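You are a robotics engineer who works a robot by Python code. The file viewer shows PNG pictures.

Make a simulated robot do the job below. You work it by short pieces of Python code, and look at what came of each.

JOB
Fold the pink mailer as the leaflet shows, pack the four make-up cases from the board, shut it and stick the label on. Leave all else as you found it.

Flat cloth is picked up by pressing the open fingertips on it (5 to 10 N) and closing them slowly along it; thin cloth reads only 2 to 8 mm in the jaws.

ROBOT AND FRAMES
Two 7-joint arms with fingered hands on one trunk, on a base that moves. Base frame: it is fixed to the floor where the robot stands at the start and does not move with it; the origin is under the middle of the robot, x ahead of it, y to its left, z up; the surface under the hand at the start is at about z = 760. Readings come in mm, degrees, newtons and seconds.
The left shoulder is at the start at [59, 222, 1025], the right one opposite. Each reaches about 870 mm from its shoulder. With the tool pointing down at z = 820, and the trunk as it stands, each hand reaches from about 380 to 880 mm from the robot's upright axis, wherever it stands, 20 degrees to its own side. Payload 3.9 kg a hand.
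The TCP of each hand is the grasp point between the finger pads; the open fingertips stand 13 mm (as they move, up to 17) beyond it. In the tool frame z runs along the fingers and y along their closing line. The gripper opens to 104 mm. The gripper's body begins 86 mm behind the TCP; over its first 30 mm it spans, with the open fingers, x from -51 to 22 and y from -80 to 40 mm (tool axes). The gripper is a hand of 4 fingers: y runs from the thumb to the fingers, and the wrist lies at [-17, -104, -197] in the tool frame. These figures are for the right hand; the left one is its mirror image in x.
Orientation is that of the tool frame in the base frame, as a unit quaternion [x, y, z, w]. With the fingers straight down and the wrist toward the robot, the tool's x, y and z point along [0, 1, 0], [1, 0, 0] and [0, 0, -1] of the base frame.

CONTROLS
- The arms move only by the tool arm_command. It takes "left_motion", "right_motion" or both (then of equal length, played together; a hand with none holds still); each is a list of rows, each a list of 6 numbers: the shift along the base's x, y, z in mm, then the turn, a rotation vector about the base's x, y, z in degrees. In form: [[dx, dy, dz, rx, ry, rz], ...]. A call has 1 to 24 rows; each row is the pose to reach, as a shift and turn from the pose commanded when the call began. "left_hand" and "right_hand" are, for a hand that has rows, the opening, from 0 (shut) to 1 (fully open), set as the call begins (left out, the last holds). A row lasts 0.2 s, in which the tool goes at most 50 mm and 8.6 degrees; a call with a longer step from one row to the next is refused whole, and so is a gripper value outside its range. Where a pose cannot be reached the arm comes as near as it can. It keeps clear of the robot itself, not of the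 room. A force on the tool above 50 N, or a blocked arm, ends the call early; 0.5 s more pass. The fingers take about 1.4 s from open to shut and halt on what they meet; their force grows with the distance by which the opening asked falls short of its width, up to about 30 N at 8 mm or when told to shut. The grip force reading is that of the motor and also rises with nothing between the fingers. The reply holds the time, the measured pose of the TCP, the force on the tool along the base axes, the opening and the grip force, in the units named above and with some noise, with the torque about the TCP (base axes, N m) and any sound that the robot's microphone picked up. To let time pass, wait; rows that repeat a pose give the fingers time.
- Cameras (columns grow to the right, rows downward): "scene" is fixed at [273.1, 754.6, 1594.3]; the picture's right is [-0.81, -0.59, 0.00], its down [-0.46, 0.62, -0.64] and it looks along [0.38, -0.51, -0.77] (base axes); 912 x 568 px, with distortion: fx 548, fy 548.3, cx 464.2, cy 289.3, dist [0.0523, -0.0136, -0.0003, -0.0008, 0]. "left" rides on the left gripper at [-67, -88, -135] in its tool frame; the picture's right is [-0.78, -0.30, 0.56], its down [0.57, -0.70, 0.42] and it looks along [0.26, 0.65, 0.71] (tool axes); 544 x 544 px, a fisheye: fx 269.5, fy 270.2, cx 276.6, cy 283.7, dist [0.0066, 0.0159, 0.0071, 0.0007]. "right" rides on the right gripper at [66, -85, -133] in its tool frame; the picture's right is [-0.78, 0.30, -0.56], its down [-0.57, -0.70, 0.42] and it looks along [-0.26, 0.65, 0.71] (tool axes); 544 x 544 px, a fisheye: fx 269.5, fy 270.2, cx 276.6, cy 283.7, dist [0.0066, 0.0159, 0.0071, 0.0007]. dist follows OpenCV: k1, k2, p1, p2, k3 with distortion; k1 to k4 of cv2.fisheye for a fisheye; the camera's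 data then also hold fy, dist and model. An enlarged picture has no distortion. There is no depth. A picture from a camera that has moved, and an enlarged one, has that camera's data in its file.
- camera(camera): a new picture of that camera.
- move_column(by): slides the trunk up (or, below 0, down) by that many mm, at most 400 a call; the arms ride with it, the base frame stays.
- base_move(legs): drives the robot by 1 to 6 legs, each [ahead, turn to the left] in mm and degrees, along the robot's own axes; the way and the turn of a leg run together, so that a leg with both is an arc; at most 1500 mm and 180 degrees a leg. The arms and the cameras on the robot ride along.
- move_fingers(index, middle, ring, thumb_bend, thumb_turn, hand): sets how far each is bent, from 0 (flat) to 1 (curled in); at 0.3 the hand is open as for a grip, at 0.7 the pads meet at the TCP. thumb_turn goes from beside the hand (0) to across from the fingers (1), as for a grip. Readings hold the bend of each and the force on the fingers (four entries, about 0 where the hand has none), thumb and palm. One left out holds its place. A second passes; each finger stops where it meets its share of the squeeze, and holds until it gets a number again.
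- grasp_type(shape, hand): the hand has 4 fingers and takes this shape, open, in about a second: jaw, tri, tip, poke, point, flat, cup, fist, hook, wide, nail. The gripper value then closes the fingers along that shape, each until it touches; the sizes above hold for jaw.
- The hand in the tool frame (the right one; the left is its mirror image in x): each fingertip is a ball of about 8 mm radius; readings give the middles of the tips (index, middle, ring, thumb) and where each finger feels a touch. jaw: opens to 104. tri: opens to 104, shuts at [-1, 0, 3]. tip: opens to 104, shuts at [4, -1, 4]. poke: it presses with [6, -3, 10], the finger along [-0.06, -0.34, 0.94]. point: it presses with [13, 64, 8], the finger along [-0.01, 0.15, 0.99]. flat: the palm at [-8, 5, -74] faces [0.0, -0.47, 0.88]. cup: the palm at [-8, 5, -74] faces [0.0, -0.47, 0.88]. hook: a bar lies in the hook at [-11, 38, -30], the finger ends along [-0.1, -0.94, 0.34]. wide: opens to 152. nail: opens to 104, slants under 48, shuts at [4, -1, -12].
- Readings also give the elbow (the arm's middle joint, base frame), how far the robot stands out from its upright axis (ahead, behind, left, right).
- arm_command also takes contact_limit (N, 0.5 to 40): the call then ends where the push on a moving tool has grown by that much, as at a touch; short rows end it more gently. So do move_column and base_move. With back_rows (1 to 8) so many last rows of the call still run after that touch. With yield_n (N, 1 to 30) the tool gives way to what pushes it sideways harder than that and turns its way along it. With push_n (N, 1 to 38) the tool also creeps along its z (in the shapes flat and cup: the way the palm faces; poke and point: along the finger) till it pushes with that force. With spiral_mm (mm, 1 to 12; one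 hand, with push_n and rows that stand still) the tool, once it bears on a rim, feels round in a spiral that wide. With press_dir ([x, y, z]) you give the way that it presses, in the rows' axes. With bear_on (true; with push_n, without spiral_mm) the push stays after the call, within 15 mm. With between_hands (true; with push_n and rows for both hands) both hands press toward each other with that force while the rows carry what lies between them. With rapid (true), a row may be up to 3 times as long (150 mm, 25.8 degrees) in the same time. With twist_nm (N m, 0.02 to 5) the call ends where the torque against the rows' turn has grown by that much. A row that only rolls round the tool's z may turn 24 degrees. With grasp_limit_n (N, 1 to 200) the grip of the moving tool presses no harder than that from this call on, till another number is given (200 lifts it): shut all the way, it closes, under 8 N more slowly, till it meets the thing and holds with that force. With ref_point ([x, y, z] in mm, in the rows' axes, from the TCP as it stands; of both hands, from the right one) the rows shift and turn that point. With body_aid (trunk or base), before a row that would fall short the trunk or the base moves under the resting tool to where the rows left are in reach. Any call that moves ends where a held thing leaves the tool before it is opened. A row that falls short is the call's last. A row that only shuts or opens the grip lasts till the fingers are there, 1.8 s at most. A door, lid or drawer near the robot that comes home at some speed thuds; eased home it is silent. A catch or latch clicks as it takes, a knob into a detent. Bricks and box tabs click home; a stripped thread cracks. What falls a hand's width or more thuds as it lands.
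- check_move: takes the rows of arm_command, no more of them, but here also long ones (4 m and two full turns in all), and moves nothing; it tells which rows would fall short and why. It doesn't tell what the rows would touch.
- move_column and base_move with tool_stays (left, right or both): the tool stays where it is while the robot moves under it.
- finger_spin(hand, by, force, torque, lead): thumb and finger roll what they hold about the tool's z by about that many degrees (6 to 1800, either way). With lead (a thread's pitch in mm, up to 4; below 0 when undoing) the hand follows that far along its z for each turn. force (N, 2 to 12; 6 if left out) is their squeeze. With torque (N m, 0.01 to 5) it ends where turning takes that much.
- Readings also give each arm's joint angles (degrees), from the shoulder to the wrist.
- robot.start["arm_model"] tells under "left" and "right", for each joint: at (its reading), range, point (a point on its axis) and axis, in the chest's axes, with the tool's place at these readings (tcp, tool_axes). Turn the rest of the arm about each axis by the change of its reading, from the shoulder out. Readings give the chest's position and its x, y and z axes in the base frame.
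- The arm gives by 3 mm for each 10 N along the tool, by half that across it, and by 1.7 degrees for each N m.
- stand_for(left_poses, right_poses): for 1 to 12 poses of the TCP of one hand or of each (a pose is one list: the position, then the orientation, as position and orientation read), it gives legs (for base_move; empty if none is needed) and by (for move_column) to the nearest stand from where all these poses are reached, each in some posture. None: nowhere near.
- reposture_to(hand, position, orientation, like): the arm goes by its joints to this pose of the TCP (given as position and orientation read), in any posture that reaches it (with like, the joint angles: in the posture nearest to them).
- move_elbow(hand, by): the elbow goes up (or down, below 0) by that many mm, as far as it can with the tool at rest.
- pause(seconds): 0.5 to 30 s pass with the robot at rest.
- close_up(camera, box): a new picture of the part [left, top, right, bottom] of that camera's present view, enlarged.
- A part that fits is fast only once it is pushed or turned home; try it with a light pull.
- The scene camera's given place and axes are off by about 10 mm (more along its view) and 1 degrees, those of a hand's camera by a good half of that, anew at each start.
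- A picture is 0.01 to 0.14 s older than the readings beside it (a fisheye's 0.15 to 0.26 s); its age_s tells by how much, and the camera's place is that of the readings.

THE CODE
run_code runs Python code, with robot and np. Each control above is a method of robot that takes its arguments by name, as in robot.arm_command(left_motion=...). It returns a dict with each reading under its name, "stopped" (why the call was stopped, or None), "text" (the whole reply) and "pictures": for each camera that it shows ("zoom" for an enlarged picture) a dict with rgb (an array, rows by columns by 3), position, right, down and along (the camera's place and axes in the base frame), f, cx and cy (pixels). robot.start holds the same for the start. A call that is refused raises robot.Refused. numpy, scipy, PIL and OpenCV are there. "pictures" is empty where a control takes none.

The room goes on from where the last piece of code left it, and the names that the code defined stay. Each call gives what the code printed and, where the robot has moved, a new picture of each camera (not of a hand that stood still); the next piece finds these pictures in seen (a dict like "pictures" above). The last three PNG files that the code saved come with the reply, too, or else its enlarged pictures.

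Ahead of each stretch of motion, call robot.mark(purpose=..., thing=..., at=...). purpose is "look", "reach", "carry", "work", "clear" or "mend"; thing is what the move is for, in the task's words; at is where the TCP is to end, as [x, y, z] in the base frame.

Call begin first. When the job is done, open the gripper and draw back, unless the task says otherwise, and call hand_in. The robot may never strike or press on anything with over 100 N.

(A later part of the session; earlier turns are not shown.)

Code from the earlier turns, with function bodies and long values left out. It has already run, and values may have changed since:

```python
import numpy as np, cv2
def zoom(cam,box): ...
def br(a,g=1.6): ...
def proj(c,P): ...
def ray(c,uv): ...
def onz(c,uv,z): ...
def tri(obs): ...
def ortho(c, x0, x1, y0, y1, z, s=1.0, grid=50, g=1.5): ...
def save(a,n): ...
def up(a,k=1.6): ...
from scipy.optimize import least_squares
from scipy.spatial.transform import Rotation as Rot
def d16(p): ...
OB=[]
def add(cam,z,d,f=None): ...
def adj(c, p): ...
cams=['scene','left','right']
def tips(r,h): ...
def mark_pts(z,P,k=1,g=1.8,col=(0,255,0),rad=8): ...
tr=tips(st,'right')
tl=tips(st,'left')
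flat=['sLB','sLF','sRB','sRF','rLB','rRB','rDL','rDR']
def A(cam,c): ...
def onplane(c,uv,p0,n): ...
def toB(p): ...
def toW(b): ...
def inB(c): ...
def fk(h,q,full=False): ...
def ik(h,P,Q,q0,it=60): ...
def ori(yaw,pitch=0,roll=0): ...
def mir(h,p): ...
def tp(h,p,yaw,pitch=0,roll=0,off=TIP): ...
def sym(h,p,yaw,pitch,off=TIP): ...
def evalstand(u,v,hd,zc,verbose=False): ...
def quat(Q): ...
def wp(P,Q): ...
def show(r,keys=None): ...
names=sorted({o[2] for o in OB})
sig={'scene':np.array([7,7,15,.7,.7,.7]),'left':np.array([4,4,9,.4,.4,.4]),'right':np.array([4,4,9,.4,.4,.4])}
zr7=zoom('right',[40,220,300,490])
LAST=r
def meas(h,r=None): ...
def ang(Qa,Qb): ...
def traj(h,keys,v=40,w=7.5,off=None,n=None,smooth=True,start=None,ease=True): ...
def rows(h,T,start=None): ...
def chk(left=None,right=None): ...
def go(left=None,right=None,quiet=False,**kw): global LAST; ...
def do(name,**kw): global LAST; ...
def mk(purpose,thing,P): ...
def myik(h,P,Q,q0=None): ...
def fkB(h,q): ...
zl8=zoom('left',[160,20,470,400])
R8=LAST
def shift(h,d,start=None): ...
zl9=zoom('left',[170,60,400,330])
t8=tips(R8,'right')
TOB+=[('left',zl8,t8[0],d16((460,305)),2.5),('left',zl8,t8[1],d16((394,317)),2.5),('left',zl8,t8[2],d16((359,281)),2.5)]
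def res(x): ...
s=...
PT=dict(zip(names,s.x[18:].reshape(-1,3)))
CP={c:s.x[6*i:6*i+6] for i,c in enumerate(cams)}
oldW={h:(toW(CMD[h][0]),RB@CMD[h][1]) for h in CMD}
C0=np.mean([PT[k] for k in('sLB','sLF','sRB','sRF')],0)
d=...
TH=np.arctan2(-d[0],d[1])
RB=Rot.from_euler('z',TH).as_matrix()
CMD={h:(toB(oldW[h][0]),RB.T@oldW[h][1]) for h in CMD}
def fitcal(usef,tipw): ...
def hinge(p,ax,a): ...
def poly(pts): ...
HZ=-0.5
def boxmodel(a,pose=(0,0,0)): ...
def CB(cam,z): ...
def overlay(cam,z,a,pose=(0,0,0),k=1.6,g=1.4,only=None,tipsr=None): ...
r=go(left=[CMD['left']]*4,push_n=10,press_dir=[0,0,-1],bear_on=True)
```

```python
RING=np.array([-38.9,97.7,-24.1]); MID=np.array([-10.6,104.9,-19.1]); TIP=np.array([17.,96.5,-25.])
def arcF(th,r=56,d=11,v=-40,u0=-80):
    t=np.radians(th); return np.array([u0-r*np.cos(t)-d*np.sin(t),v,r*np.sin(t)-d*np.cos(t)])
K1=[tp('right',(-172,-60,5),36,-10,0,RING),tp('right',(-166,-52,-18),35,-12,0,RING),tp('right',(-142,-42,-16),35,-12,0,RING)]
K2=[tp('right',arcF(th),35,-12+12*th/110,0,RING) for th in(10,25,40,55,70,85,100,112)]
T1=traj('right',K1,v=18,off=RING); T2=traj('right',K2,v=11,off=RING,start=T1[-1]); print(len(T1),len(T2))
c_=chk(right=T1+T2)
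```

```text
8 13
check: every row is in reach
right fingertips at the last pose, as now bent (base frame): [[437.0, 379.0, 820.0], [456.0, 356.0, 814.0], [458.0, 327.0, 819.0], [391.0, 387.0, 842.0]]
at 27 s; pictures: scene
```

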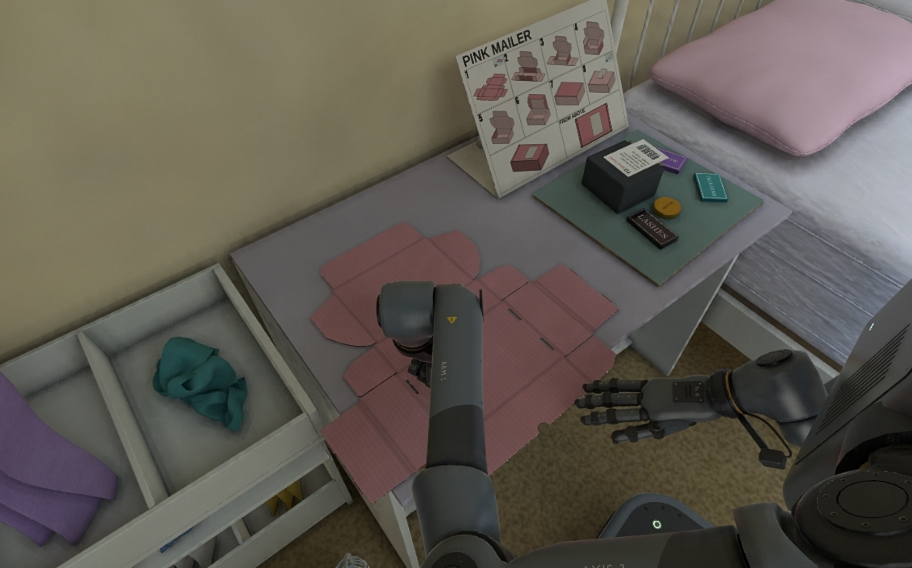

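```python
mk('work','front wall of the pink mailer',T2[-1][0])
r=go(right=T1+T2+[T2[-1]]*2)
print(toB(tips(r,'right')).round(1),r['right_touch'] if 'right_touch' in r else '')
def cam(k): return robot.camera(camera=k)['pictures'][k]
save(overlay('left',cam('left'),dict(F=112),tipsr=r),'a.png')
```

```text
left tcpB [ -0.9 120.1  29. ] idx [15.4 23.5  5.5] F [3.  2.  9.5] w 51.6 ff [10.0, 0.0, 0.0, 0.0, 0.0, 0.0] q [42, 44, -55, 92, 64, -77, -33]
right tcpB [-172.2  -63.3   33.4] idx [-104.1    6.5   58. ] F [-2.8  0.9  1.3] w 96.1 ff [0.0, 0.1, 3.1, 0.0, 0.0, 0.1] q [-3, 22, -62, 123, -16, -72, 40]
t 32.5 stopped None chest [1.0, 329.6, 1208.1] ["right joints allow a turn about the tool's z of: [60.0, -270.0]"]
[[-104.1    6.5   58. ]
 [ -80.6  -11.2   52.9]
 [ -69.2  -38.8   57.5]
 [-150.5    2.6   80.5]] [None, None, [-44.4, 105.6, -24.5], None]
at 33 s; pictures: scene, right, a.png
```

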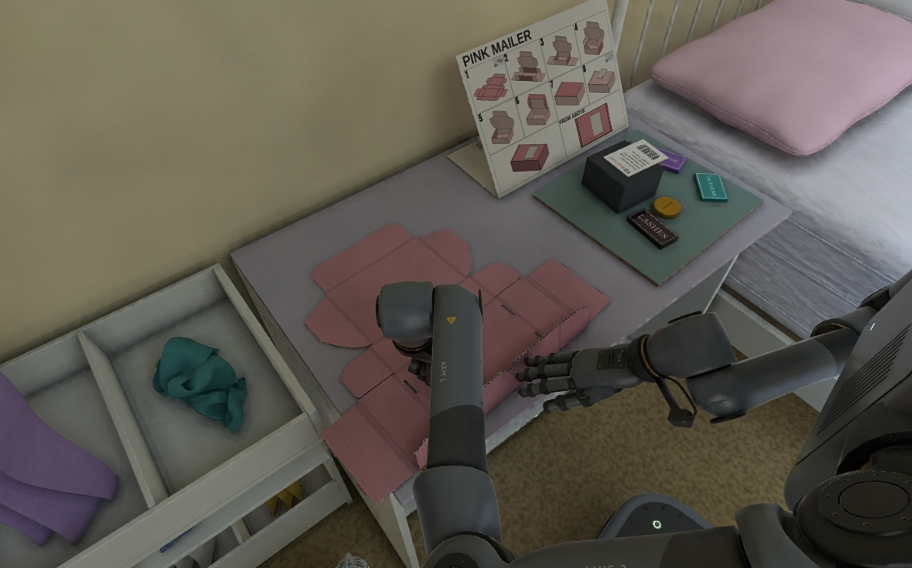

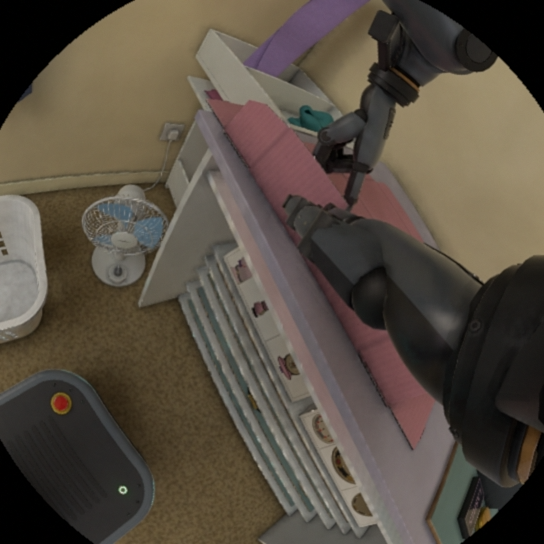

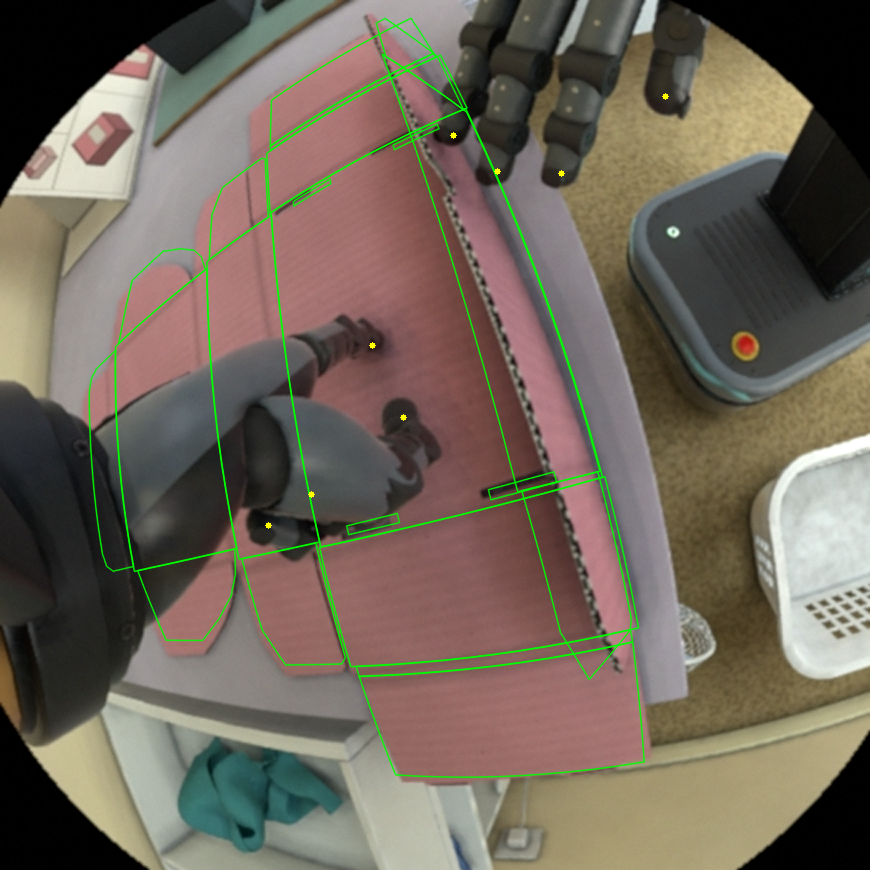

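```python
from scipy import ndimage as ndi
from matplotlib.path import Path as MPath
from scipy import ndimage as ndi
def inpoly(p,V):
    s=[]
    for i in range(len(V)):
        a=V[i]; b=V[(i+1)%len(V)]; s.append((b[0]-a[0])*(p[:,1]-a[1])-(b[1]-a[1])*(p[:,0]-a[0]))
    s=np.array(s); return (s>0).all(0)|(s<0).all(0)
FLAT=boxmodel({})[0]
def occluded(P,cpos,Ts,skip):
    o=np.zeros(len(P),bool)
    for n,T in Ts.items():
        if n==skip or n.startswith('sl'): continue
        Ti=np.linalg.inv(T); a=Ti[:3,:3]@cpos+Ti[:3,3]; b=P@Ti[:3,:3].T+Ti[:3,3]
        t=a[2]/(a[2]-b[:,2]+1e-9); L=np.linalg.norm(b-a,axis=1)
        x=a+t[:,None]*(b-a); o|=(t>0)&((1-t)*L>4)&inpoly(x[:,:2],FLAT[n][:,:2])
    return o
HINGE={'base':[0,1,2,3],'F':[0,2,3],'B':[0,1,2,3],'lid':[0,1,2,3],'T':[7],'eFL':[5],'eFR':[5],'eBL':[5],'eBR':[5],'dL':[6],'dR':[6],'oL':[1,3],'oR':[1,3],'mL':[0,1,2,3],'mR':[0,1,2,3],'iL':[3],'iR':[3]}
def pinkness(rgb):
    a=cv2.GaussianBlur(rgb.astype(np.float32),(0,0),0.8); s=a.sum(2)+20
    return (a[...,0]-a[...,1])/s, np.log(a.sum(2)+20)
def edgefit(pics,a,pose,free,rng=(14,8,4,3),fpose=(0,1,2),creases=False,prior=25):
    a=dict(a); pose=list(pose); F=[(CB(cn,z),)+pinkness(z['rgb']) for cn,z in pics]
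    def unpack(x):
        b=dict(a); p=list(pose)
        for i,k in enumerate(fpose): p[k]=x[i]
        for i,k in enumerate(free): b[k]=x[len(fpose)+i]
        return b,p
    x0=np.array([pose[k] for k in fpose]+[a.get(k,0) for k in free],float); x=x0.copy()
    for R_ in rng:
        b,p=unpack(x); M,Ts=boxmodel(b,p); S=[]
        for c,pk,lum in F:
            for n,P in M.items():
                for i in range(len(P)):
                    if n.startswith('sl') or (i in HINGE[n] and not creases): continue
                    j=(i+1)%len(P); L=np.linalg.norm(P[j]-P[i])
                    if L<12: continue
                    t=(np.arange(int(L/7))+.5)/int(L/7); X=P[i]+t[:,None]*(P[j]-P[i])
                    ok=~occluded(X,c['position'],Ts,n)
                    if c.get('model')!='fisheye': ok&=(X-c['position'])@c['along']>10
                    uv=proj(c,X); tg=proj(c,X+(P[j]-P[i])/L)-uv; sc=c['f']/np.linalg.norm(X-c['position'],axis=1)
                    tg/=np.linalg.norm(tg,axis=1)[:,None]+1e-9; nr=np.stack([-tg[:,1],tg[:,0]],1)
                    H,W=pk.shape; ok&=(uv[:,0]>3)&(uv[:,0]<W-4)&(uv[:,1]>3)&(uv[:,1]<H-4)
                    for k in np.where(ok)[0]:
                        m=max(R_*sc[k],2.5); ss=np.arange(-m-2,m+2.01,0.5); q=uv[k]+ss[:,None]*nr[k]
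                        f1=ndi.map_coordinates(pk,q.T[::-1],order=1,mode='nearest'); f2=ndi.map_coordinates(lum,q.T[::-1],order=1,mode='nearest')
                        g=np.abs(f1[4:]-f1[:-4])*8+np.abs(f2[4:]-f2[:-4])*0.7; g*=np.maximum(f1[4:],f1[:-4])>0.075
                        g*=1-0.3*np.abs(ss[2:-2])/m
                        w=np.argmax(g)
                        if g[w]>0.12: S.append((c,n,i,j,t[k],q[w+2],nr[k],sc[k]))
        grp={}
        for s_ in S: grp.setdefault((id(s_[0]),s_[1],s_[2]),[]).append(s_)
        G=[(v[0][0],v[0][1],v[0][2],v[0][3],np.array([e[4] for e in v]),np.array([e[5] for e in v]),np.array([e[6] for e in v]),np.array([e[7] for e in v])) for v in grp.values()]
        def rs(x):
            b,p=unpack(x); M,_=boxmodel(b,p)
            return np.concatenate([((proj(c,M[n][i]+t[:,None]*(M[n][j]-M[n][i]))-q)*nr).sum(1)/sc for c,n,i,j,t,q,nr,sc in G]+[(x-x0)/prior])
        s=least_squares(rs,x,loss='cauchy',f_scale=max(R_/4,1)); x=s.x
    b,p=unpack(x); sd=np.sqrt(np.diag(np.linalg.inv(s.jac.T@s.jac+1e-6*np.eye(len(x)))))
    print('fit n',len(S),'med',np.median(np.abs(s.fun)).round(2),'pose',np.round(p,1),{k:(round(b[k],1),round(float(sd[len(fpose)+i]),1)) for i,k in enumerate(free)})
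    return {k:float(v) for k,v in b.items()},[float(v) for v in p]
zs=zoom('scene',[290,210,630,510]); pl=cam('left'); pr_=cam('right')
ANG,POSE=edgefit([('scene',zs),('left',pl)],dict(F=108),(6,0,2),['F'])
save(overlay('left',pl,ANG,POSE),'a.png'); save(overlay('scene',zs,ANG,POSE,k=1),'b.png')
```

```text
fit n 644 med 0.64 pose [ 9.5 -0.9  2.7] {'F': (np.float64(100.0), 0.2)}
at 33 s; pictures: a.png, b.png
```

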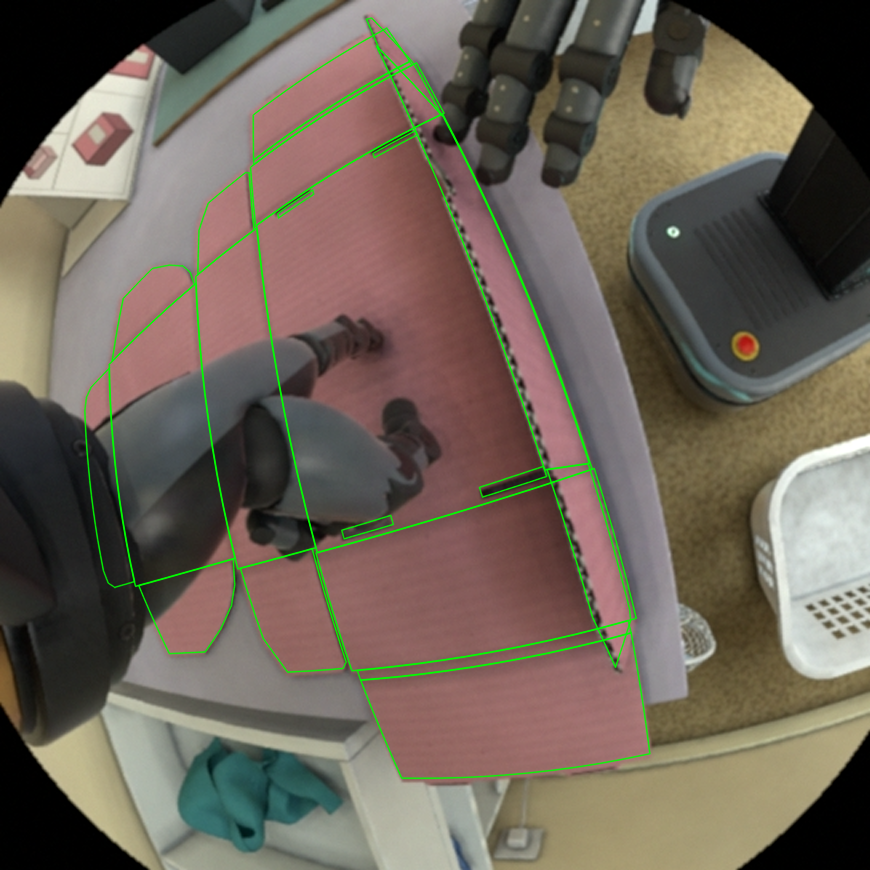

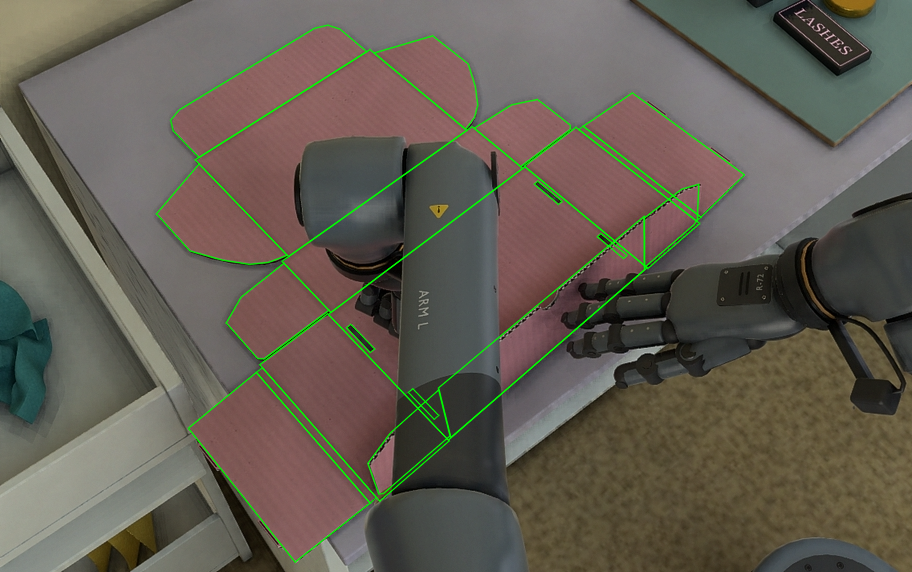

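```python
def W2(p,pose=None):
    # blank-local point -> frame B
    pose=pose or POSE; return Rot.from_euler('z',pose[2],degrees=True).apply(np.array(p,float))+[pose[0],pose[1],0]
print(LAST['right_finger forces'])
mk('work','front wall of the pink mailer',CMD['right'][0]+[-38,0,-6])
r=go(right=traj('right',[tp('right',W2(arcF(65)),35,-2,0,RING)],v=10,off=RING))
zs=zoom('scene',[290,210,630,510]); pl=cam('left')
best=None
for F in(70,):
    ANG,POSE=edgefit([('scene',zs),('left',pl)],dict(F=F),POSE,['F'],rng=(22,14,8,4,3))
save(overlay('left',pl,ANG,POSE),'a.png')
```

```text
[0.0, 0.1, 3.1, 0.0, 0.0, 0.1]
left tcpB [ -1.7 119.6  29. ] idx [14.2 22.7  6.1] F [ 1.1  0.8 10.5] w 50.8 ff [10.5, 0.1, 0.0, 0.0, 0.0, 0.1] q [42, 44, -54, 92, 64, -77, -33]
right tcpB [-201.8  -69.    18.4] idx [-134.5    0.2   46.5] F [-0.7 -0.3 -0.5] w 96.1 ff [0.1, 0.0, 0.9, 0.1, 0.1, 0.0] q [-8, 25, -66, 123, -24, -67, 44]
t 34.8 stopped None chest [1.4, 329.4, 1208.0] ["right joints allow a turn about the tool's z of: [60.0, -300.0]"]
fit n 598 med 0.46 pose [ 9.8 -0.8  2.8] {'F': (np.float64(62.3), 0.1)}
at 35 s; pictures: scene, right, a.png
```

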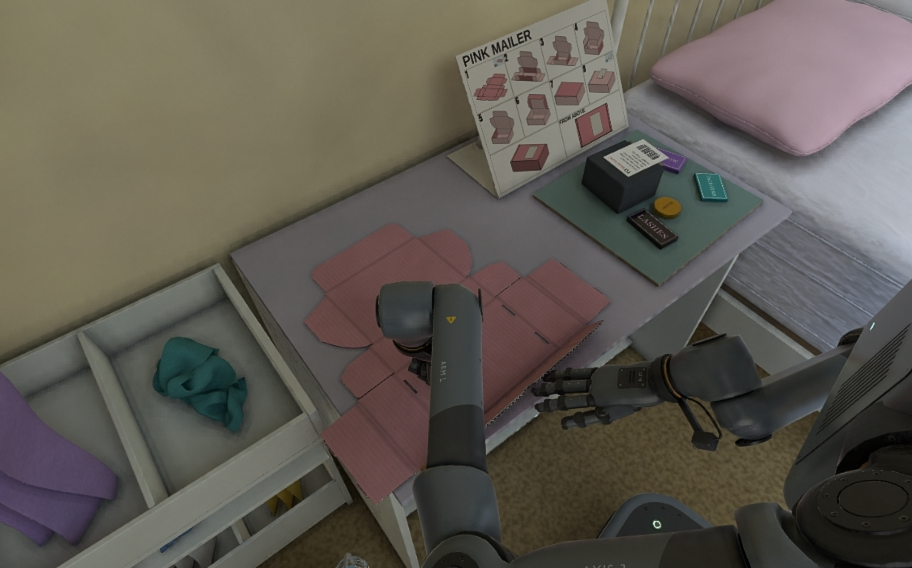

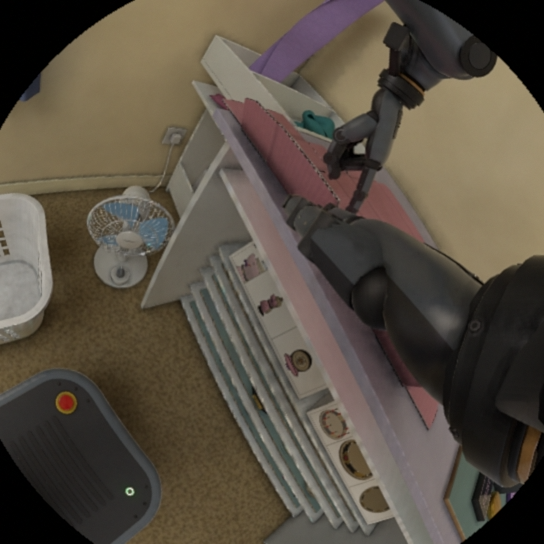

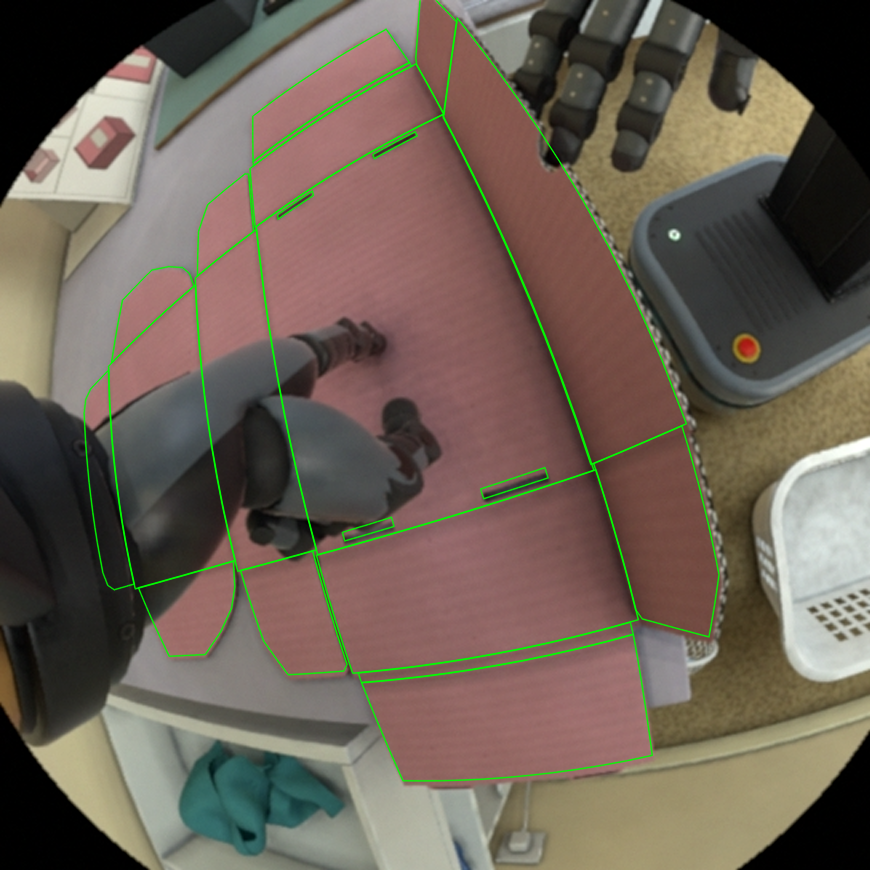

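```python
MCP=[np.array([14,28,-86.]),np.array([-9,30,-88.]),np.array([-33,27,-86.])]; FL=[(44,26,23),(48,29,25),(45,26,23)]
def spheres(h,P,Q,tp_):
    t=[mir(h,x) for x in tp_]; S=[]
    for i in range(3):
        d=t[i]-MCP[i]; D=np.linalg.norm(d); L=FL[i]
        aa=np.radians(np.arange(0,100,2.)); X=L[0]+L[1]*np.cos(aa)+L[2]*np.cos(2*aa); Y=L[1]*np.sin(aa)+L[2]*np.sin(2*aa)
        k=np.argmin(np.abs(np.hypot(X,Y)-D)); a=aa[k]; a0=np.arctan2(d[2],d[1])-np.arctan2(Y[k],X[k])
        p1=MCP[i]+[d[0]*.45,L[0]*np.cos(a0),L[0]*np.sin(a0)]; p2=p1+[d[0]*.3,L[1]*np.cos(a0+a),L[1]*np.sin(a0+a)]
        nm='imr'[i]
        S+=[(nm+'mcp',MCP[i],13),(nm+'pp',(MCP[i]+p1)/2,10.5),(nm+'pip',p1,10.5),(nm+'mp',(p1+p2)/2,9.5),(nm+'dip',p2,9.5),(nm+'dp',(p2+t[i])/2,8.5),(nm+'tip',t[i],8.5)]
        for f in(0.35,0.7): S.append(('palm',MCP[i]*(1-f)+f*np.array([-17+(1-i)*12,-45,-122.]),18))
    c=np.array([0,-25,-86.]); d=t[3]-c; D=np.linalg.norm(d); bul=np.sqrt(max(98**2-D*D,0))/2*0.8
    n=np.cross([1,0,0],d); n=n/np.linalg.norm(n); n=n if n[1]*0.3-n[2]<0 and d[1]>10 else -n*np.sign(n[1]) if d[1]<=10 else -n
    for f,r_ in((0,19),(.22,17),(.45,14),(.6,11),(.75,11),(.88,9),(1,8.5)): S.append(('th%d'%(f*10),c+d*f+n*bul*4*f*(1-f),r_))
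    S+=[('ring',np.array([-17,-56,-133.]),42),('wrist',np.array([-17,-95,-185.]),58),('wrist',np.array([-17,-120,-218.]),55),('cam',np.array([66,-97,-153.]),25)]
    return [(n_,P+Q@mir(h,p),r_) for n_,p,r_ in S]
def pdist(p,T,V):
    Ti=np.linalg.inv(T); x=Ti[:3,:3]@p+Ti[:3,3]; z=x[2]+1
    if inpoly(x[None,:2],V[:,:2])[0]: return abs(z)-1
    d=1e9
    for i in range(len(V)):
        a=V[i,:2]; b=V[(i+1)%len(V),:2]; t=np.clip((x[:2]-a)@(b-a)/((b-a)@(b-a)),0,1); d=min(d,np.linalg.norm(x[:2]-a-t*(b-a)))
    return np.hypot(d,z)-1
def clear(h,ps,a,pose=None,tp_=None,lim=8,other=None,table=True,pr=True):
    S=spheres(h,ps[0],ps[1],tp_ if tp_ is not None else LAST[h+'_fingertips']); M,Ts=boxmodel(a,pose or POSE); out={}
    for n,p,r_ in S:
        for k,T in Ts.items():
            if k.startswith('sl'): continue
            d=pdist(p,T,FLAT[k])-r_
            if d<lim and d<out.get((n[:2],k),(0,99))[1]: out[(n[:2],k)]=(n,d)
        if table:
            du=max(-108+p[1]*0.031-p[0],0); d=np.hypot(du,max(p[2]+2,0))-r_
            if d<lim: out[(n[:2],'table')]=(n,d)
        if other:
            for n2,p2,r2 in other:
                d=np.linalg.norm(p-p2)-r_-r2
                if d<lim+10 and d<out.get((n[:2],'O'+n2[:2]),(0,99))[1]: out[(n[:2],'O'+n2[:2])]=(n,d)
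    s=' '.join('%s-%s:%.0f'%(v[0],k[1],v[1]) for k,v in sorted(out.items(),key=lambda e:e[1][1])[:9])
    if pr: print('  ',s)
    return out
print([(n,p.round(0)) for n,p,_ in spheres('left',*CMD['left'],LAST['left_fingertips']) if n.startswith('th')])
tipL=toB(tips(LAST,'left'))[0]; offL=mir('left',LAST['left_fingertips'][0]); print(tipL,offL)
for yaw,pit,rol in[(-72,30,0),(-95,32,0),(-95,35,-15),(-95,35,15),(-85,35,-20)]:
    ps=tp('left',tipL,yaw,pit,rol,offL); print(yaw,pit,rol,[np.round(x) for x in myik('left',*ps)])
    for F in(130,150,170): clear('left',ps,dict(F=F),lim=15,table=False)
```

```text
[('th0', array([  2., 103., 117.])), ('th2', array([ -4., 110.,  96.])), ('th4', array([ -9., 110.,  76.])), ('th6', array([-10., 106.,  64.])), ('th7', array([-11.,  98.,  53.])), ('th8', array([-11.,  89.,  45.])), ('th10', array([-9., 78., 37.]))]
[14.21592938 22.74453232  6.11957268] [ 15.8  96.3 -25.2]
-72 30 0 [array([ 53.,  49., -70.,  92.,  73., -70., -29.]), np.float64(0.0), np.float64(45.0)]
   itip-base:-2 th7-F:9 idp-base:9
   th10-F:-4 itip-base:-2 idp-base:9 imp-F:12 idip-F:13
   itip-base:-2 idp-F:5 itip-F:6 idp-base:9
-95 32 0 [array([ 59.,  42., -73.,  82.,  77., -72., -54.]), np.float64(0.0), np.float64(43.0)]
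   itip-base:-2 idp-base:9
   itip-base:-2 idp-base:9 idip-F:14 imp-F:14
   itip-base:-2 idp-F:5 itip-F:6 idp-base:9
-95 35 -15 [array([ 66.,  34., -78.,  66.,  88., -81., -52.]), np.float64(0.0), np.float64(34.0)]
   itip-base:-2 idp-base:9
   itip-base:-2 idp-base:9
   itip-base:-2 itip-F:6 idp-F:8 idp-base:9
-95 35 15 [array([ 52.,  48., -70.,  96.,  61., -67., -53.]), np.float64(0.0), np.float64(48.0)]
   itip-base:-2 idp-base:9
   itip-base:-2 imp-F:7 idp-base:9 idip-F:9 ipip-F:11
   itip-base:-2 idp-F:3 itip-F:6 idp-base:9
-85 35 -20 [array([ 65.,  34., -77.,  65.,  92., -83., -42.]), np.float64(0.0), np.float64(32.0)]
   itip-base:-2 idp-base:8
   itip-base:-2 idp-base:8 th10-F:10
   itip-base:-2 itip-F:6 idp-F:8 idp-base:8
at 35 s; pictures: none, as the robot has not moved
```

```python
def RZ(a): return Rot.from_euler('z',a,degrees=True).as_matrix()
def pushpose(h,Q,pt,nrm,offs,d=10.5):
    # the tips' middle goes to pt on the panel; the nearest tip stands d off along the outward normal
    o=np.array([Q@mir(h,x) for x in offs]); k=np.argmin(o@nrm); w=np.exp(-(o@nrm-(o@nrm).min())/4); c=(o*w[:,None]).sum(0)/w.sum()
    P=np.array(pt,float)-c; P=P+nrm*(d-((P+o[k]-pt)@nrm)); return P,Q
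def frontpt(th,r=56,v=0):
    t=np.radians(th); return W2([-80-r*np.cos(t),v,r*np.sin(t)]), RZ(POSE[2])@np.array([-np.sin(t),0,-np.cos(t)])
F3=[TIP,MID,RING]
K=[pushpose('right',ori(33,p),*frontpt(th,55,v),F3) for th,v,p in[(75,-30,-2),(90,-15,0),(105,5,2),(120,20,4),(135,24,6),(150,24,8)]]
TR=traj('right',K,v=10,off=RING)
TL=traj('left',[tp('left',tipL,-95,35,-10,offL)],off=offL,w=6)
print(len(TR),len(TL)); clear('right',TR[-1],dict(F=150),other=spheres('left',*TL[-1],LAST['left_fingertips']),lim=15)
chk(left=TL,right=TR)
mk('work','hold the base of the pink mailer down',TL[-1][0])
r=go(left=TL,push_n=15,press_dir=[0,0,-1],bear_on=True)
mk('work','front wall of the pink mailer',TR[-1][0])
r=go(right=TR+[TR[-1]]*2)
zs=zoom('scene',[290,210,630,510]); pl=cam('left')
ANG,POSE=edgefit([('scene',zs),('left',pl)],dict(F=146),POSE,['F'])
save(overlay('left',pl,ANG,POSE),'a.png')
```

```text
13 5
   mtip-F:1 rtip-F:2 mdp-F:13 rdp-F:13
check: every row is in reach
left fingertips at the last pose, as now bent (base frame): [[553.0, 367.0, 761.0], [607.0, 421.0, 842.0], [626.0, 416.0, 845.0], [569.0, 418.0, 801.0]]
right fingertips at the last pose, as now bent (base frame): [[495.0, 413.0, 804.0], [511.0, 389.0, 797.0], [511.0, 360.0, 801.0], [452.0, 424.0, 831.0]]
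left tcpB [ 34.6 114.9  36.4] idx [16.  20.3  7. ] F [ 2.5  5.8 17.1] w 51.2 ff [17.2, 0.0, 0.1, 0.0, 0.1, 0.1] q [54, 32, -60, 70, 71, -87, -55]
right tcpB [-202.2  -68.6   18.5] idx [-134.8    0.7   46.4] F [-1.4 -0.3 -0.2] w 96.1 ff [0.1, 0.1, 1.3, 0.1, 0.0, 0.0] q [-8, 25, -66, 123, -24, -67, 44]
t 36.3 stopped None chest [0.9, 329.9, 1208.0] ["left joints allow a turn about the tool's z of: [30.0, -190.0]"]
left tcpB [ 34.7 114.8  33.6] idx [14.9 15.3  5.2] F [ 3.   4.9 15.3] w 55.5 ff [15.6, 0.0, 0.0, 0.0, 0.0, 0.0] q [54, 31, -60, 69, 70, -87, -55]
right tcpB [-129.9  -13.6   34.4] idx [-57.9  55.3  47.6] F [-4.4  0.2  4.8] w 96.1 ff [0.0, 2.0, 4.6, 0.0, 0.0, 0.0] q [13, 14, -61, 110, -3, -81, 43]
t 39.8 stopped None chest [-0.9, 328.5, 1207.4] ["right joints allow a turn about the tool's z of: [40.0, -120.0]"]
fit n 592 med 0.75 pose [11.5 -3.9  2.7] {'F': (np.float64(139.1), 0.3)}
at 40 s; pictures: scene, right, left, a.png
```

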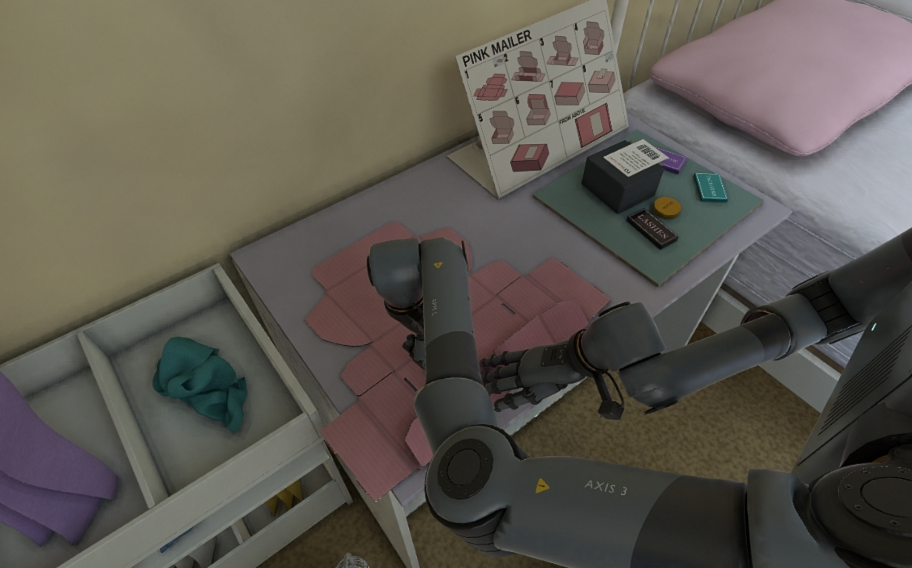

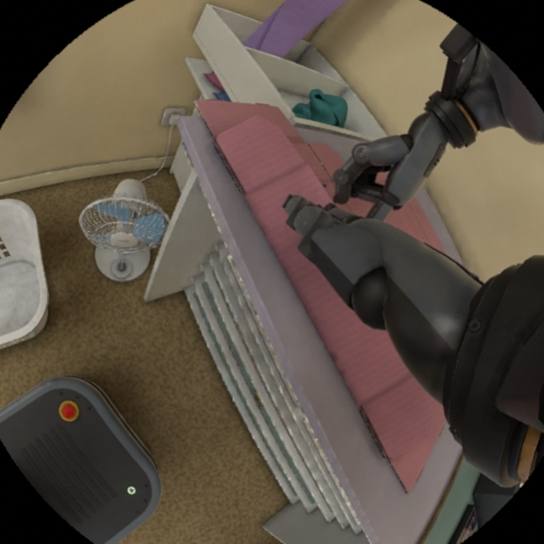

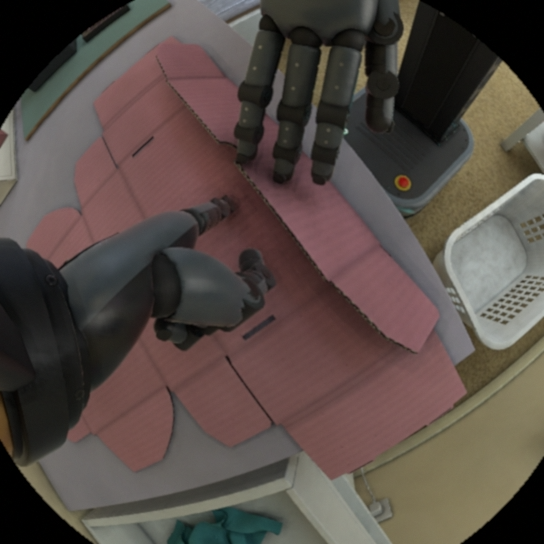

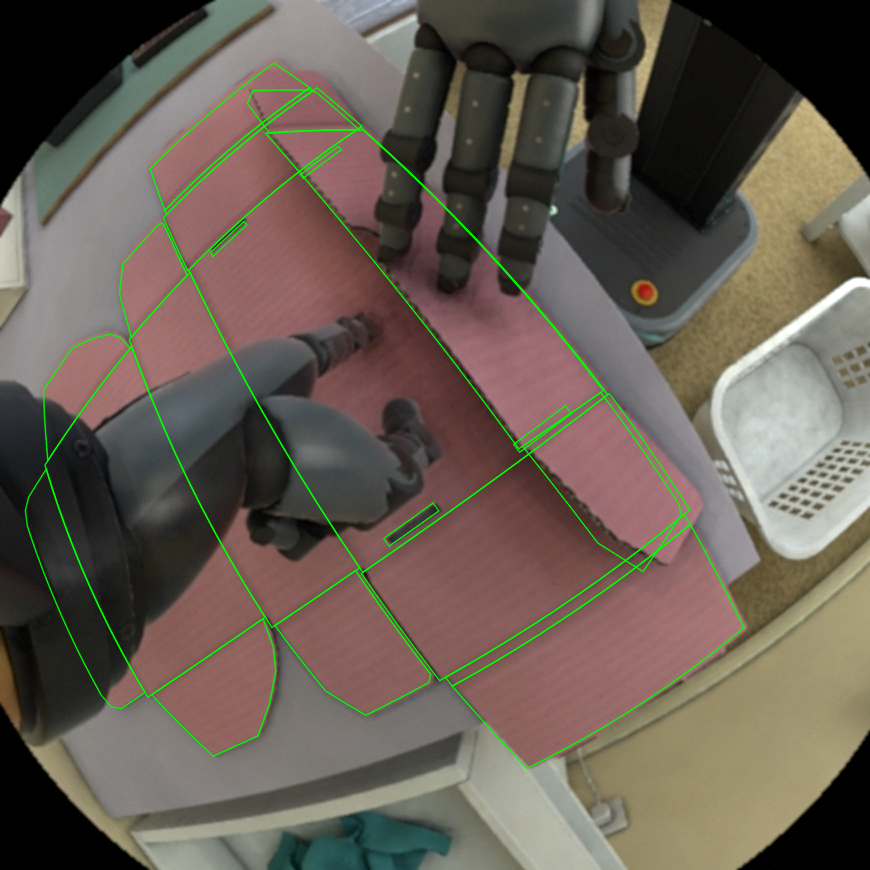

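```python
pr_=cam('right')
ANG,POSE=edgefit([('scene',zs),('left',pl),('right',pr_)],dict(F=139,eFL=-8,eFR=-8),POSE,['F','eFL','eFR','oL','oR'],rng=(8,4,3))
za=zoom('left',[300,210,460,370]); zb=zoom('right',[195,95,345,245]); zc=zoom('right',[330,360,470,500])
save(np.hstack([br(za['rgb'],1.3),br(zb['rgb'],1.5)]),'a.png'); save(np.hstack([br(zc['rgb'],1.5),overlay('left',za,ANG,POSE,k=1)]),'b.png')
t=toB(tips(LAST,'right')); print(t.round(1)); Ti=np.linalg.inv(boxmodel(ANG,POSE)[1]['F']); print((t@Ti[:3,:3].T+Ti[:3,3]).round(1), LAST['right_ft_torque'])
```

```text
fit n 777 med 0.7 pose [11.3 -2.8  2.4] {'F': (np.float64(139.5), 0.2), 'eFL': (np.float64(-11.9), 0.5), 'eFR': (np.float64(-13.0), 0.4), 'oL': (np.float64(0.0), 0.1), 'oR': (np.float64(1.5), 0.1)}
[[ -57.9   55.3   47.6]
 [ -35.8   35.7   38.8]
 [ -24.5    9.4   48.4]
 [-101.9   54.4   74.6]]
[[-121.4   61.   -28.4]
 [-131.8   40.4   -8. ]
 [-145.8   13.7   -8.6]
 [-105.5   61.9  -77.5]] [-0.06, -0.57, 0.29]
at 40 s; pictures: a.png, b.png
```

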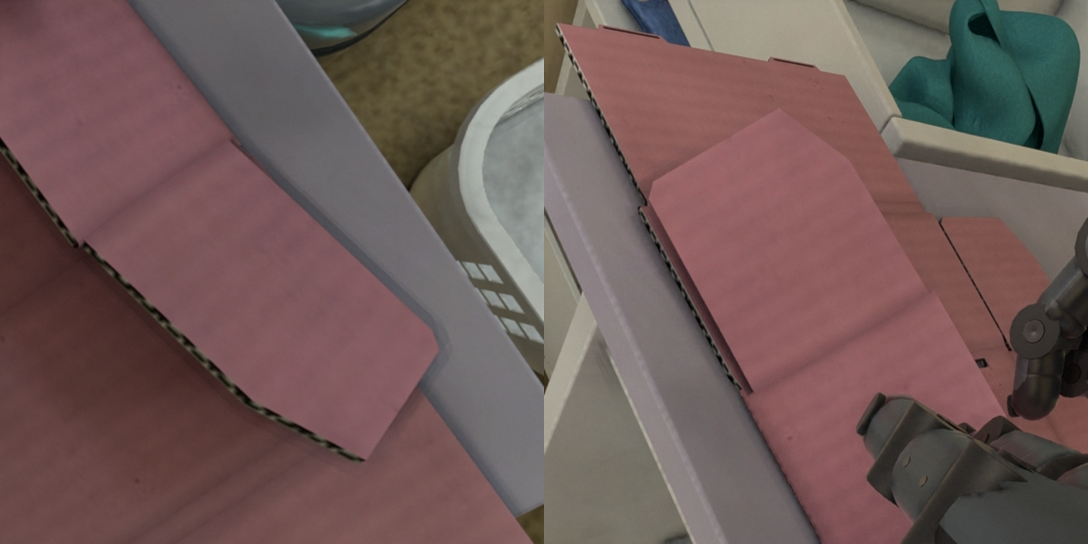

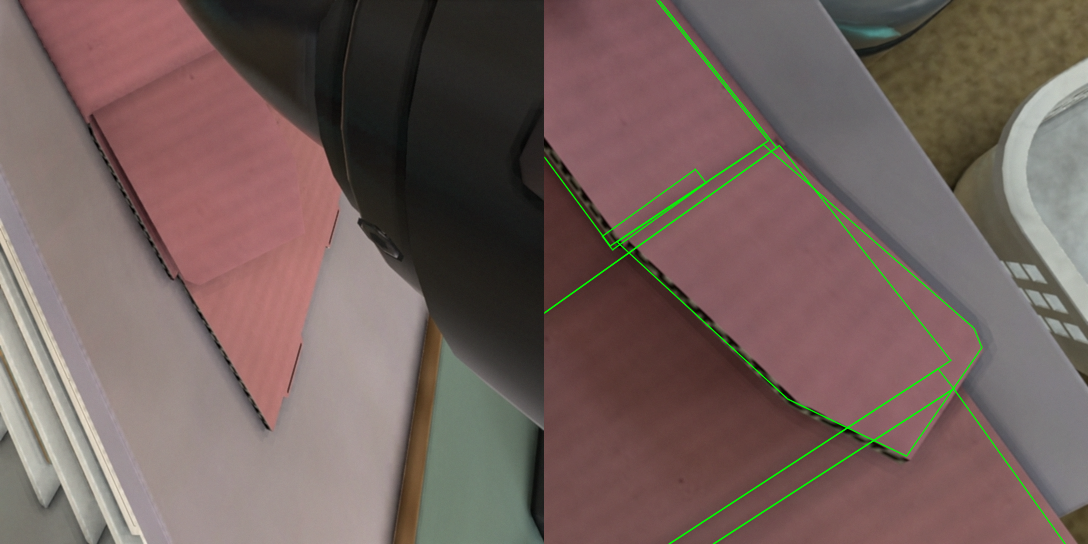

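```python
K=[pushpose('right',ori(33,p),*frontpt(th,55,v),F3) for th,v,p in[(125,22,5),(100,15,2),(80,0,0),(62,-15,-2)]]
TR=traj('right',K,v=16,off=RING)
mk('clear','front wall of the pink mailer',TR[-1][0])
r=go(right=TR+[TR[-1]]*2)
zs=zoom('scene',[290,210,630,510]); pl=cam('left'); pr_=cam('right')
ANG,POSE=edgefit([('scene',zs),('left',pl)],dict(F=76),POSE,['F'],rng=(22,14,8,4))
ANG,POSE=edgefit([('scene',zs),('left',pl),('right',pr_)],ANG,POSE,['F','eFL','eFR'],rng=(8,4,3))
save(overlay('left',pl,ANG,POSE),'a.png')
```

```text
left tcpB [ 34.9 109.4  34.7] idx [14.6 13.5  6.6] F [ 2.3 -3.1 14.9] w 52.5 ff [15.2, 0.0, 0.0, 0.0, 0.0, 0.1] q [54, 31, -60, 70, 71, -87, -55]
right tcpB [-204.9  -44.4   17.3] idx [-135.1   22.2   45.6] F [0.3 0.3 0.1] w 96.1 ff [0.0, 0.0, 0.1, 0.1, 0.1, 0.1] q [-1, 24, -72, 120, -24, -71, 53]
t 42.3 stopped None chest [-1.8, 328.5, 1209.7] ["right joints allow a turn about the tool's z of: [60.0, -290.0]"]
fit n 638 med 0.63 pose [11.9 -3.   2.6] {'F': (np.float64(73.2), 0.2)}
fit n 784 med 0.61 pose [11.8 -3.   2.6] {'F': (np.float64(73.2), 0.2), 'eFL': (np.float64(-0.7), 0.4), 'eFR': (np.float64(1.7), 0.3)}
at 42 s; pictures: scene, right, left, a.png
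```

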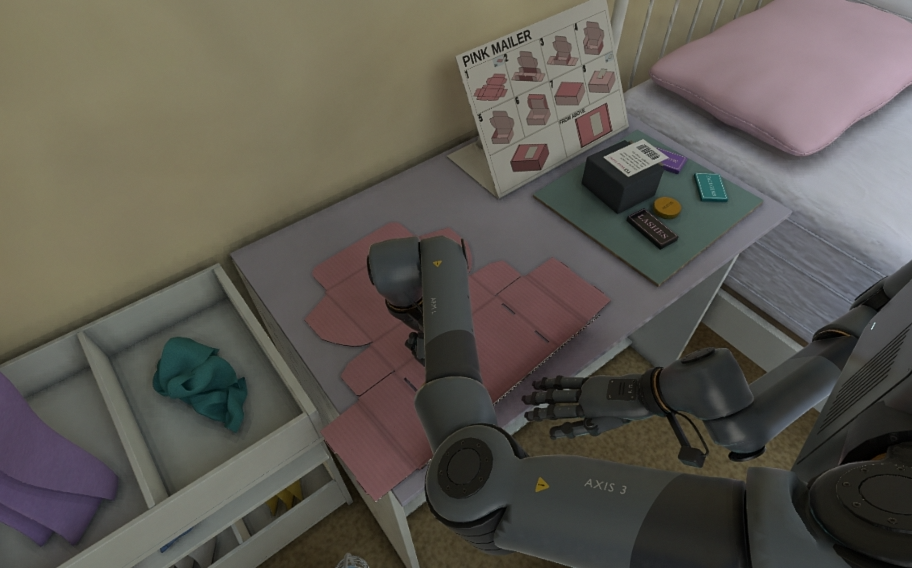

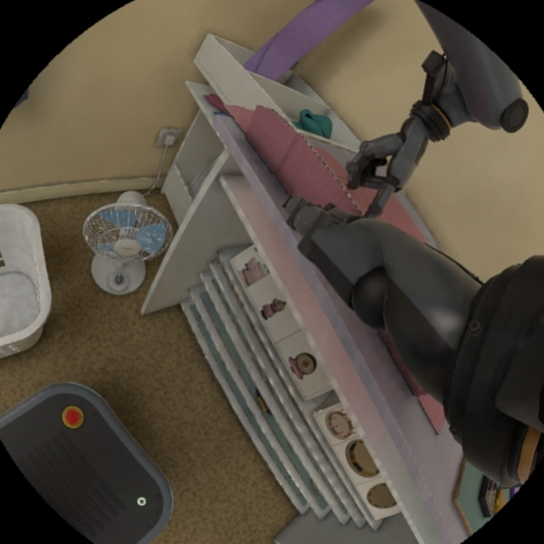

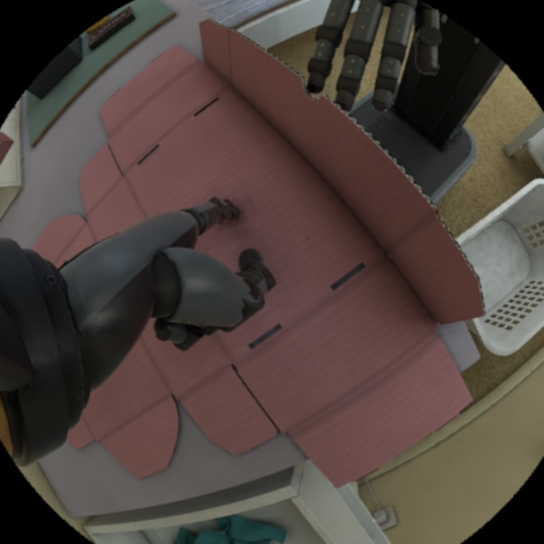

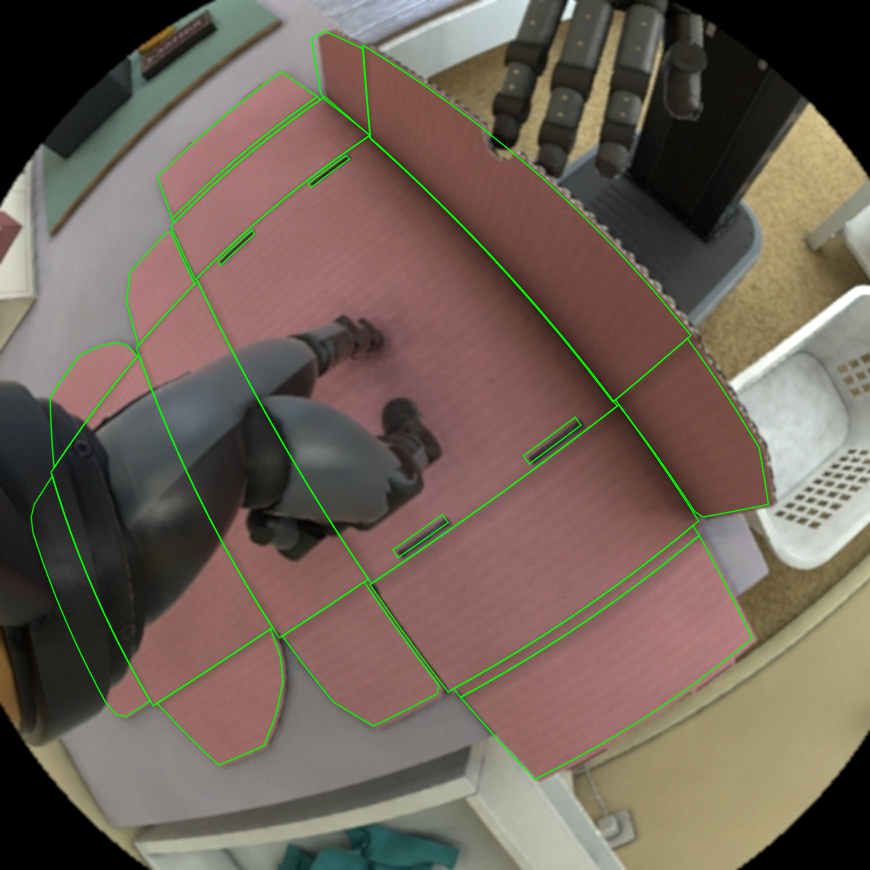

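```python
def wallframe(th,r,v,pose=None):
    t=np.radians(th); return W2([-80-r*np.cos(t)-1*np.sin(t),v,r*np.sin(t)],pose)
QP=ori(POSE[2],-(90-ANG['F']))
PIN=(wallframe(ANG['F'],50,-72)-QP@[0,0,3],QP)
PREP=(PIN[0]-QP@[0,0,55],QP)
LIFT=(PIN[0]+[-22,-30,88],ori(0,-8,-14))
print(PIN[0],LIFT[1]@[1,0,0])
for nm,ps in(('prep',PREP),('pin',PIN),('lift',LIFT),('hold',tp('left',(-58,-75,8),-15,14,0,MID))): print(nm,[np.round(x) for x in myik('left',*ps)])
for nm,ps in(('pre',tp('right',(135,-270,60),98,-5,0,TIP)),('in',tp('right',(122,-115,14),103,-12,-10,TIP)),('90',tp('right',(80,-110,58),100,0,0,TIP)),('135',tp('right',(35,-100,50),90,10,0,TIP))): print(nm,[np.round(x) for x in myik('right',*ps,[45,24,-25,38,93,-78,-97])])
print(ori(103,-12,-10)@[1,0,0], ori(103,-12,10)@[1,0,0])
CMD['left']=meas('left')
TL=traj('left',[shift('left',[0,0,22]),tp('left',(5,10,85),-70,22,-5,TIP),(PREP[0]+[20,45,25],ori(-25,-5)),PREP],v=40,off=None)
TR=traj('right',[tp('right',(-150,-60,95),42,-2,0,TIP),tp('right',(-70,-200,125),65,0,0,TIP),tp('right',(135,-270,62),98,-5,0,TIP)],v=42,off=TIP)
n=max(len(TL),len(TR)); print(len(TL),len(TR))
TLp=TL+[TL[-1]]*(n-len(TL)); TRp=TR+[TR[-1]]*(n-len(TR))
for i in range(0,n,2):
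    print(i,end=''); clear('left',TLp[i],ANG,lim=15,other=spheres('right',*TRp[i],LAST['right_fingertips'])); clear('right',TRp[i],ANG,lim=15)
c_=chk(left=TL,right=TR)
```

```text
[-81.15321227 -79.17195982  50.7311601 ] [ 0.03366902  0.97029573 -0.23956753]
prep [array([ -5.,  19., -57., 123., -36., -70.,  54.]), np.float64(0.0), np.float64(21.0)]
pin [array([ -2.,  21., -57., 113., -37., -64.,  62.]), np.float64(0.0), np.float64(31.0)]
lift [array([  4.,  24., -55., 132., -11., -76.,  57.]), np.float64(0.0), np.float64(12.0)]
hold [array([ 18.,  41., -67., 125.,  12., -78.,  54.]), np.float64(0.0), np.float64(19.0)]
pre [array([ 52.,  35., -27.,  32.,  92., -85., -99.]), np.float64(11.0), np.float64(30.0)]
in [array([  58.,   17.,  -24.,   15.,   92.,  -72., -113.]), np.float64(10.0), np.float64(13.0)]
90 [array([ 44.,  36., -42.,  68.,  89., -72., -70.]), np.float64(0.0), np.float64(43.0)]
135 [array([ 40.,  48., -51.,  95.,  77., -64., -38.]), np.float64(0.0), np.float64(49.0)]
[-0.96768871 -0.18635539 -0.16985355] [-0.95144568 -0.2567117   0.16985355]
16 15
0   
   rtip-F:14
2   
   
4   
   
6   
   
8   
   
10   
   
12   
   
14   
   
check: right hand would fall short: row 15, 16 (row 15: the arm is stretched; short by 4.0 mm and 0.0 degrees; the last pose is in reach with the trunk moved by -50.0 mm; with body_aid the robot looks for a place from which the rows are in reach)
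left fingertips at the last pose, as now bent (base frame): [[504.0, 267.0, 906.0], [404.0, 315.0, 911.0], [404.0, 335.0, 915.0], [440.0, 277.0, 890.0]]
right fingertips at the last pose, as now bent (base frame): [[600.0, 53.0, 825.0], [629.0, 61.0, 820.0], [656.0, 48.0, 823.0], [572.0, 14.0, 843.0]]
at 42 s; pictures: scene
```

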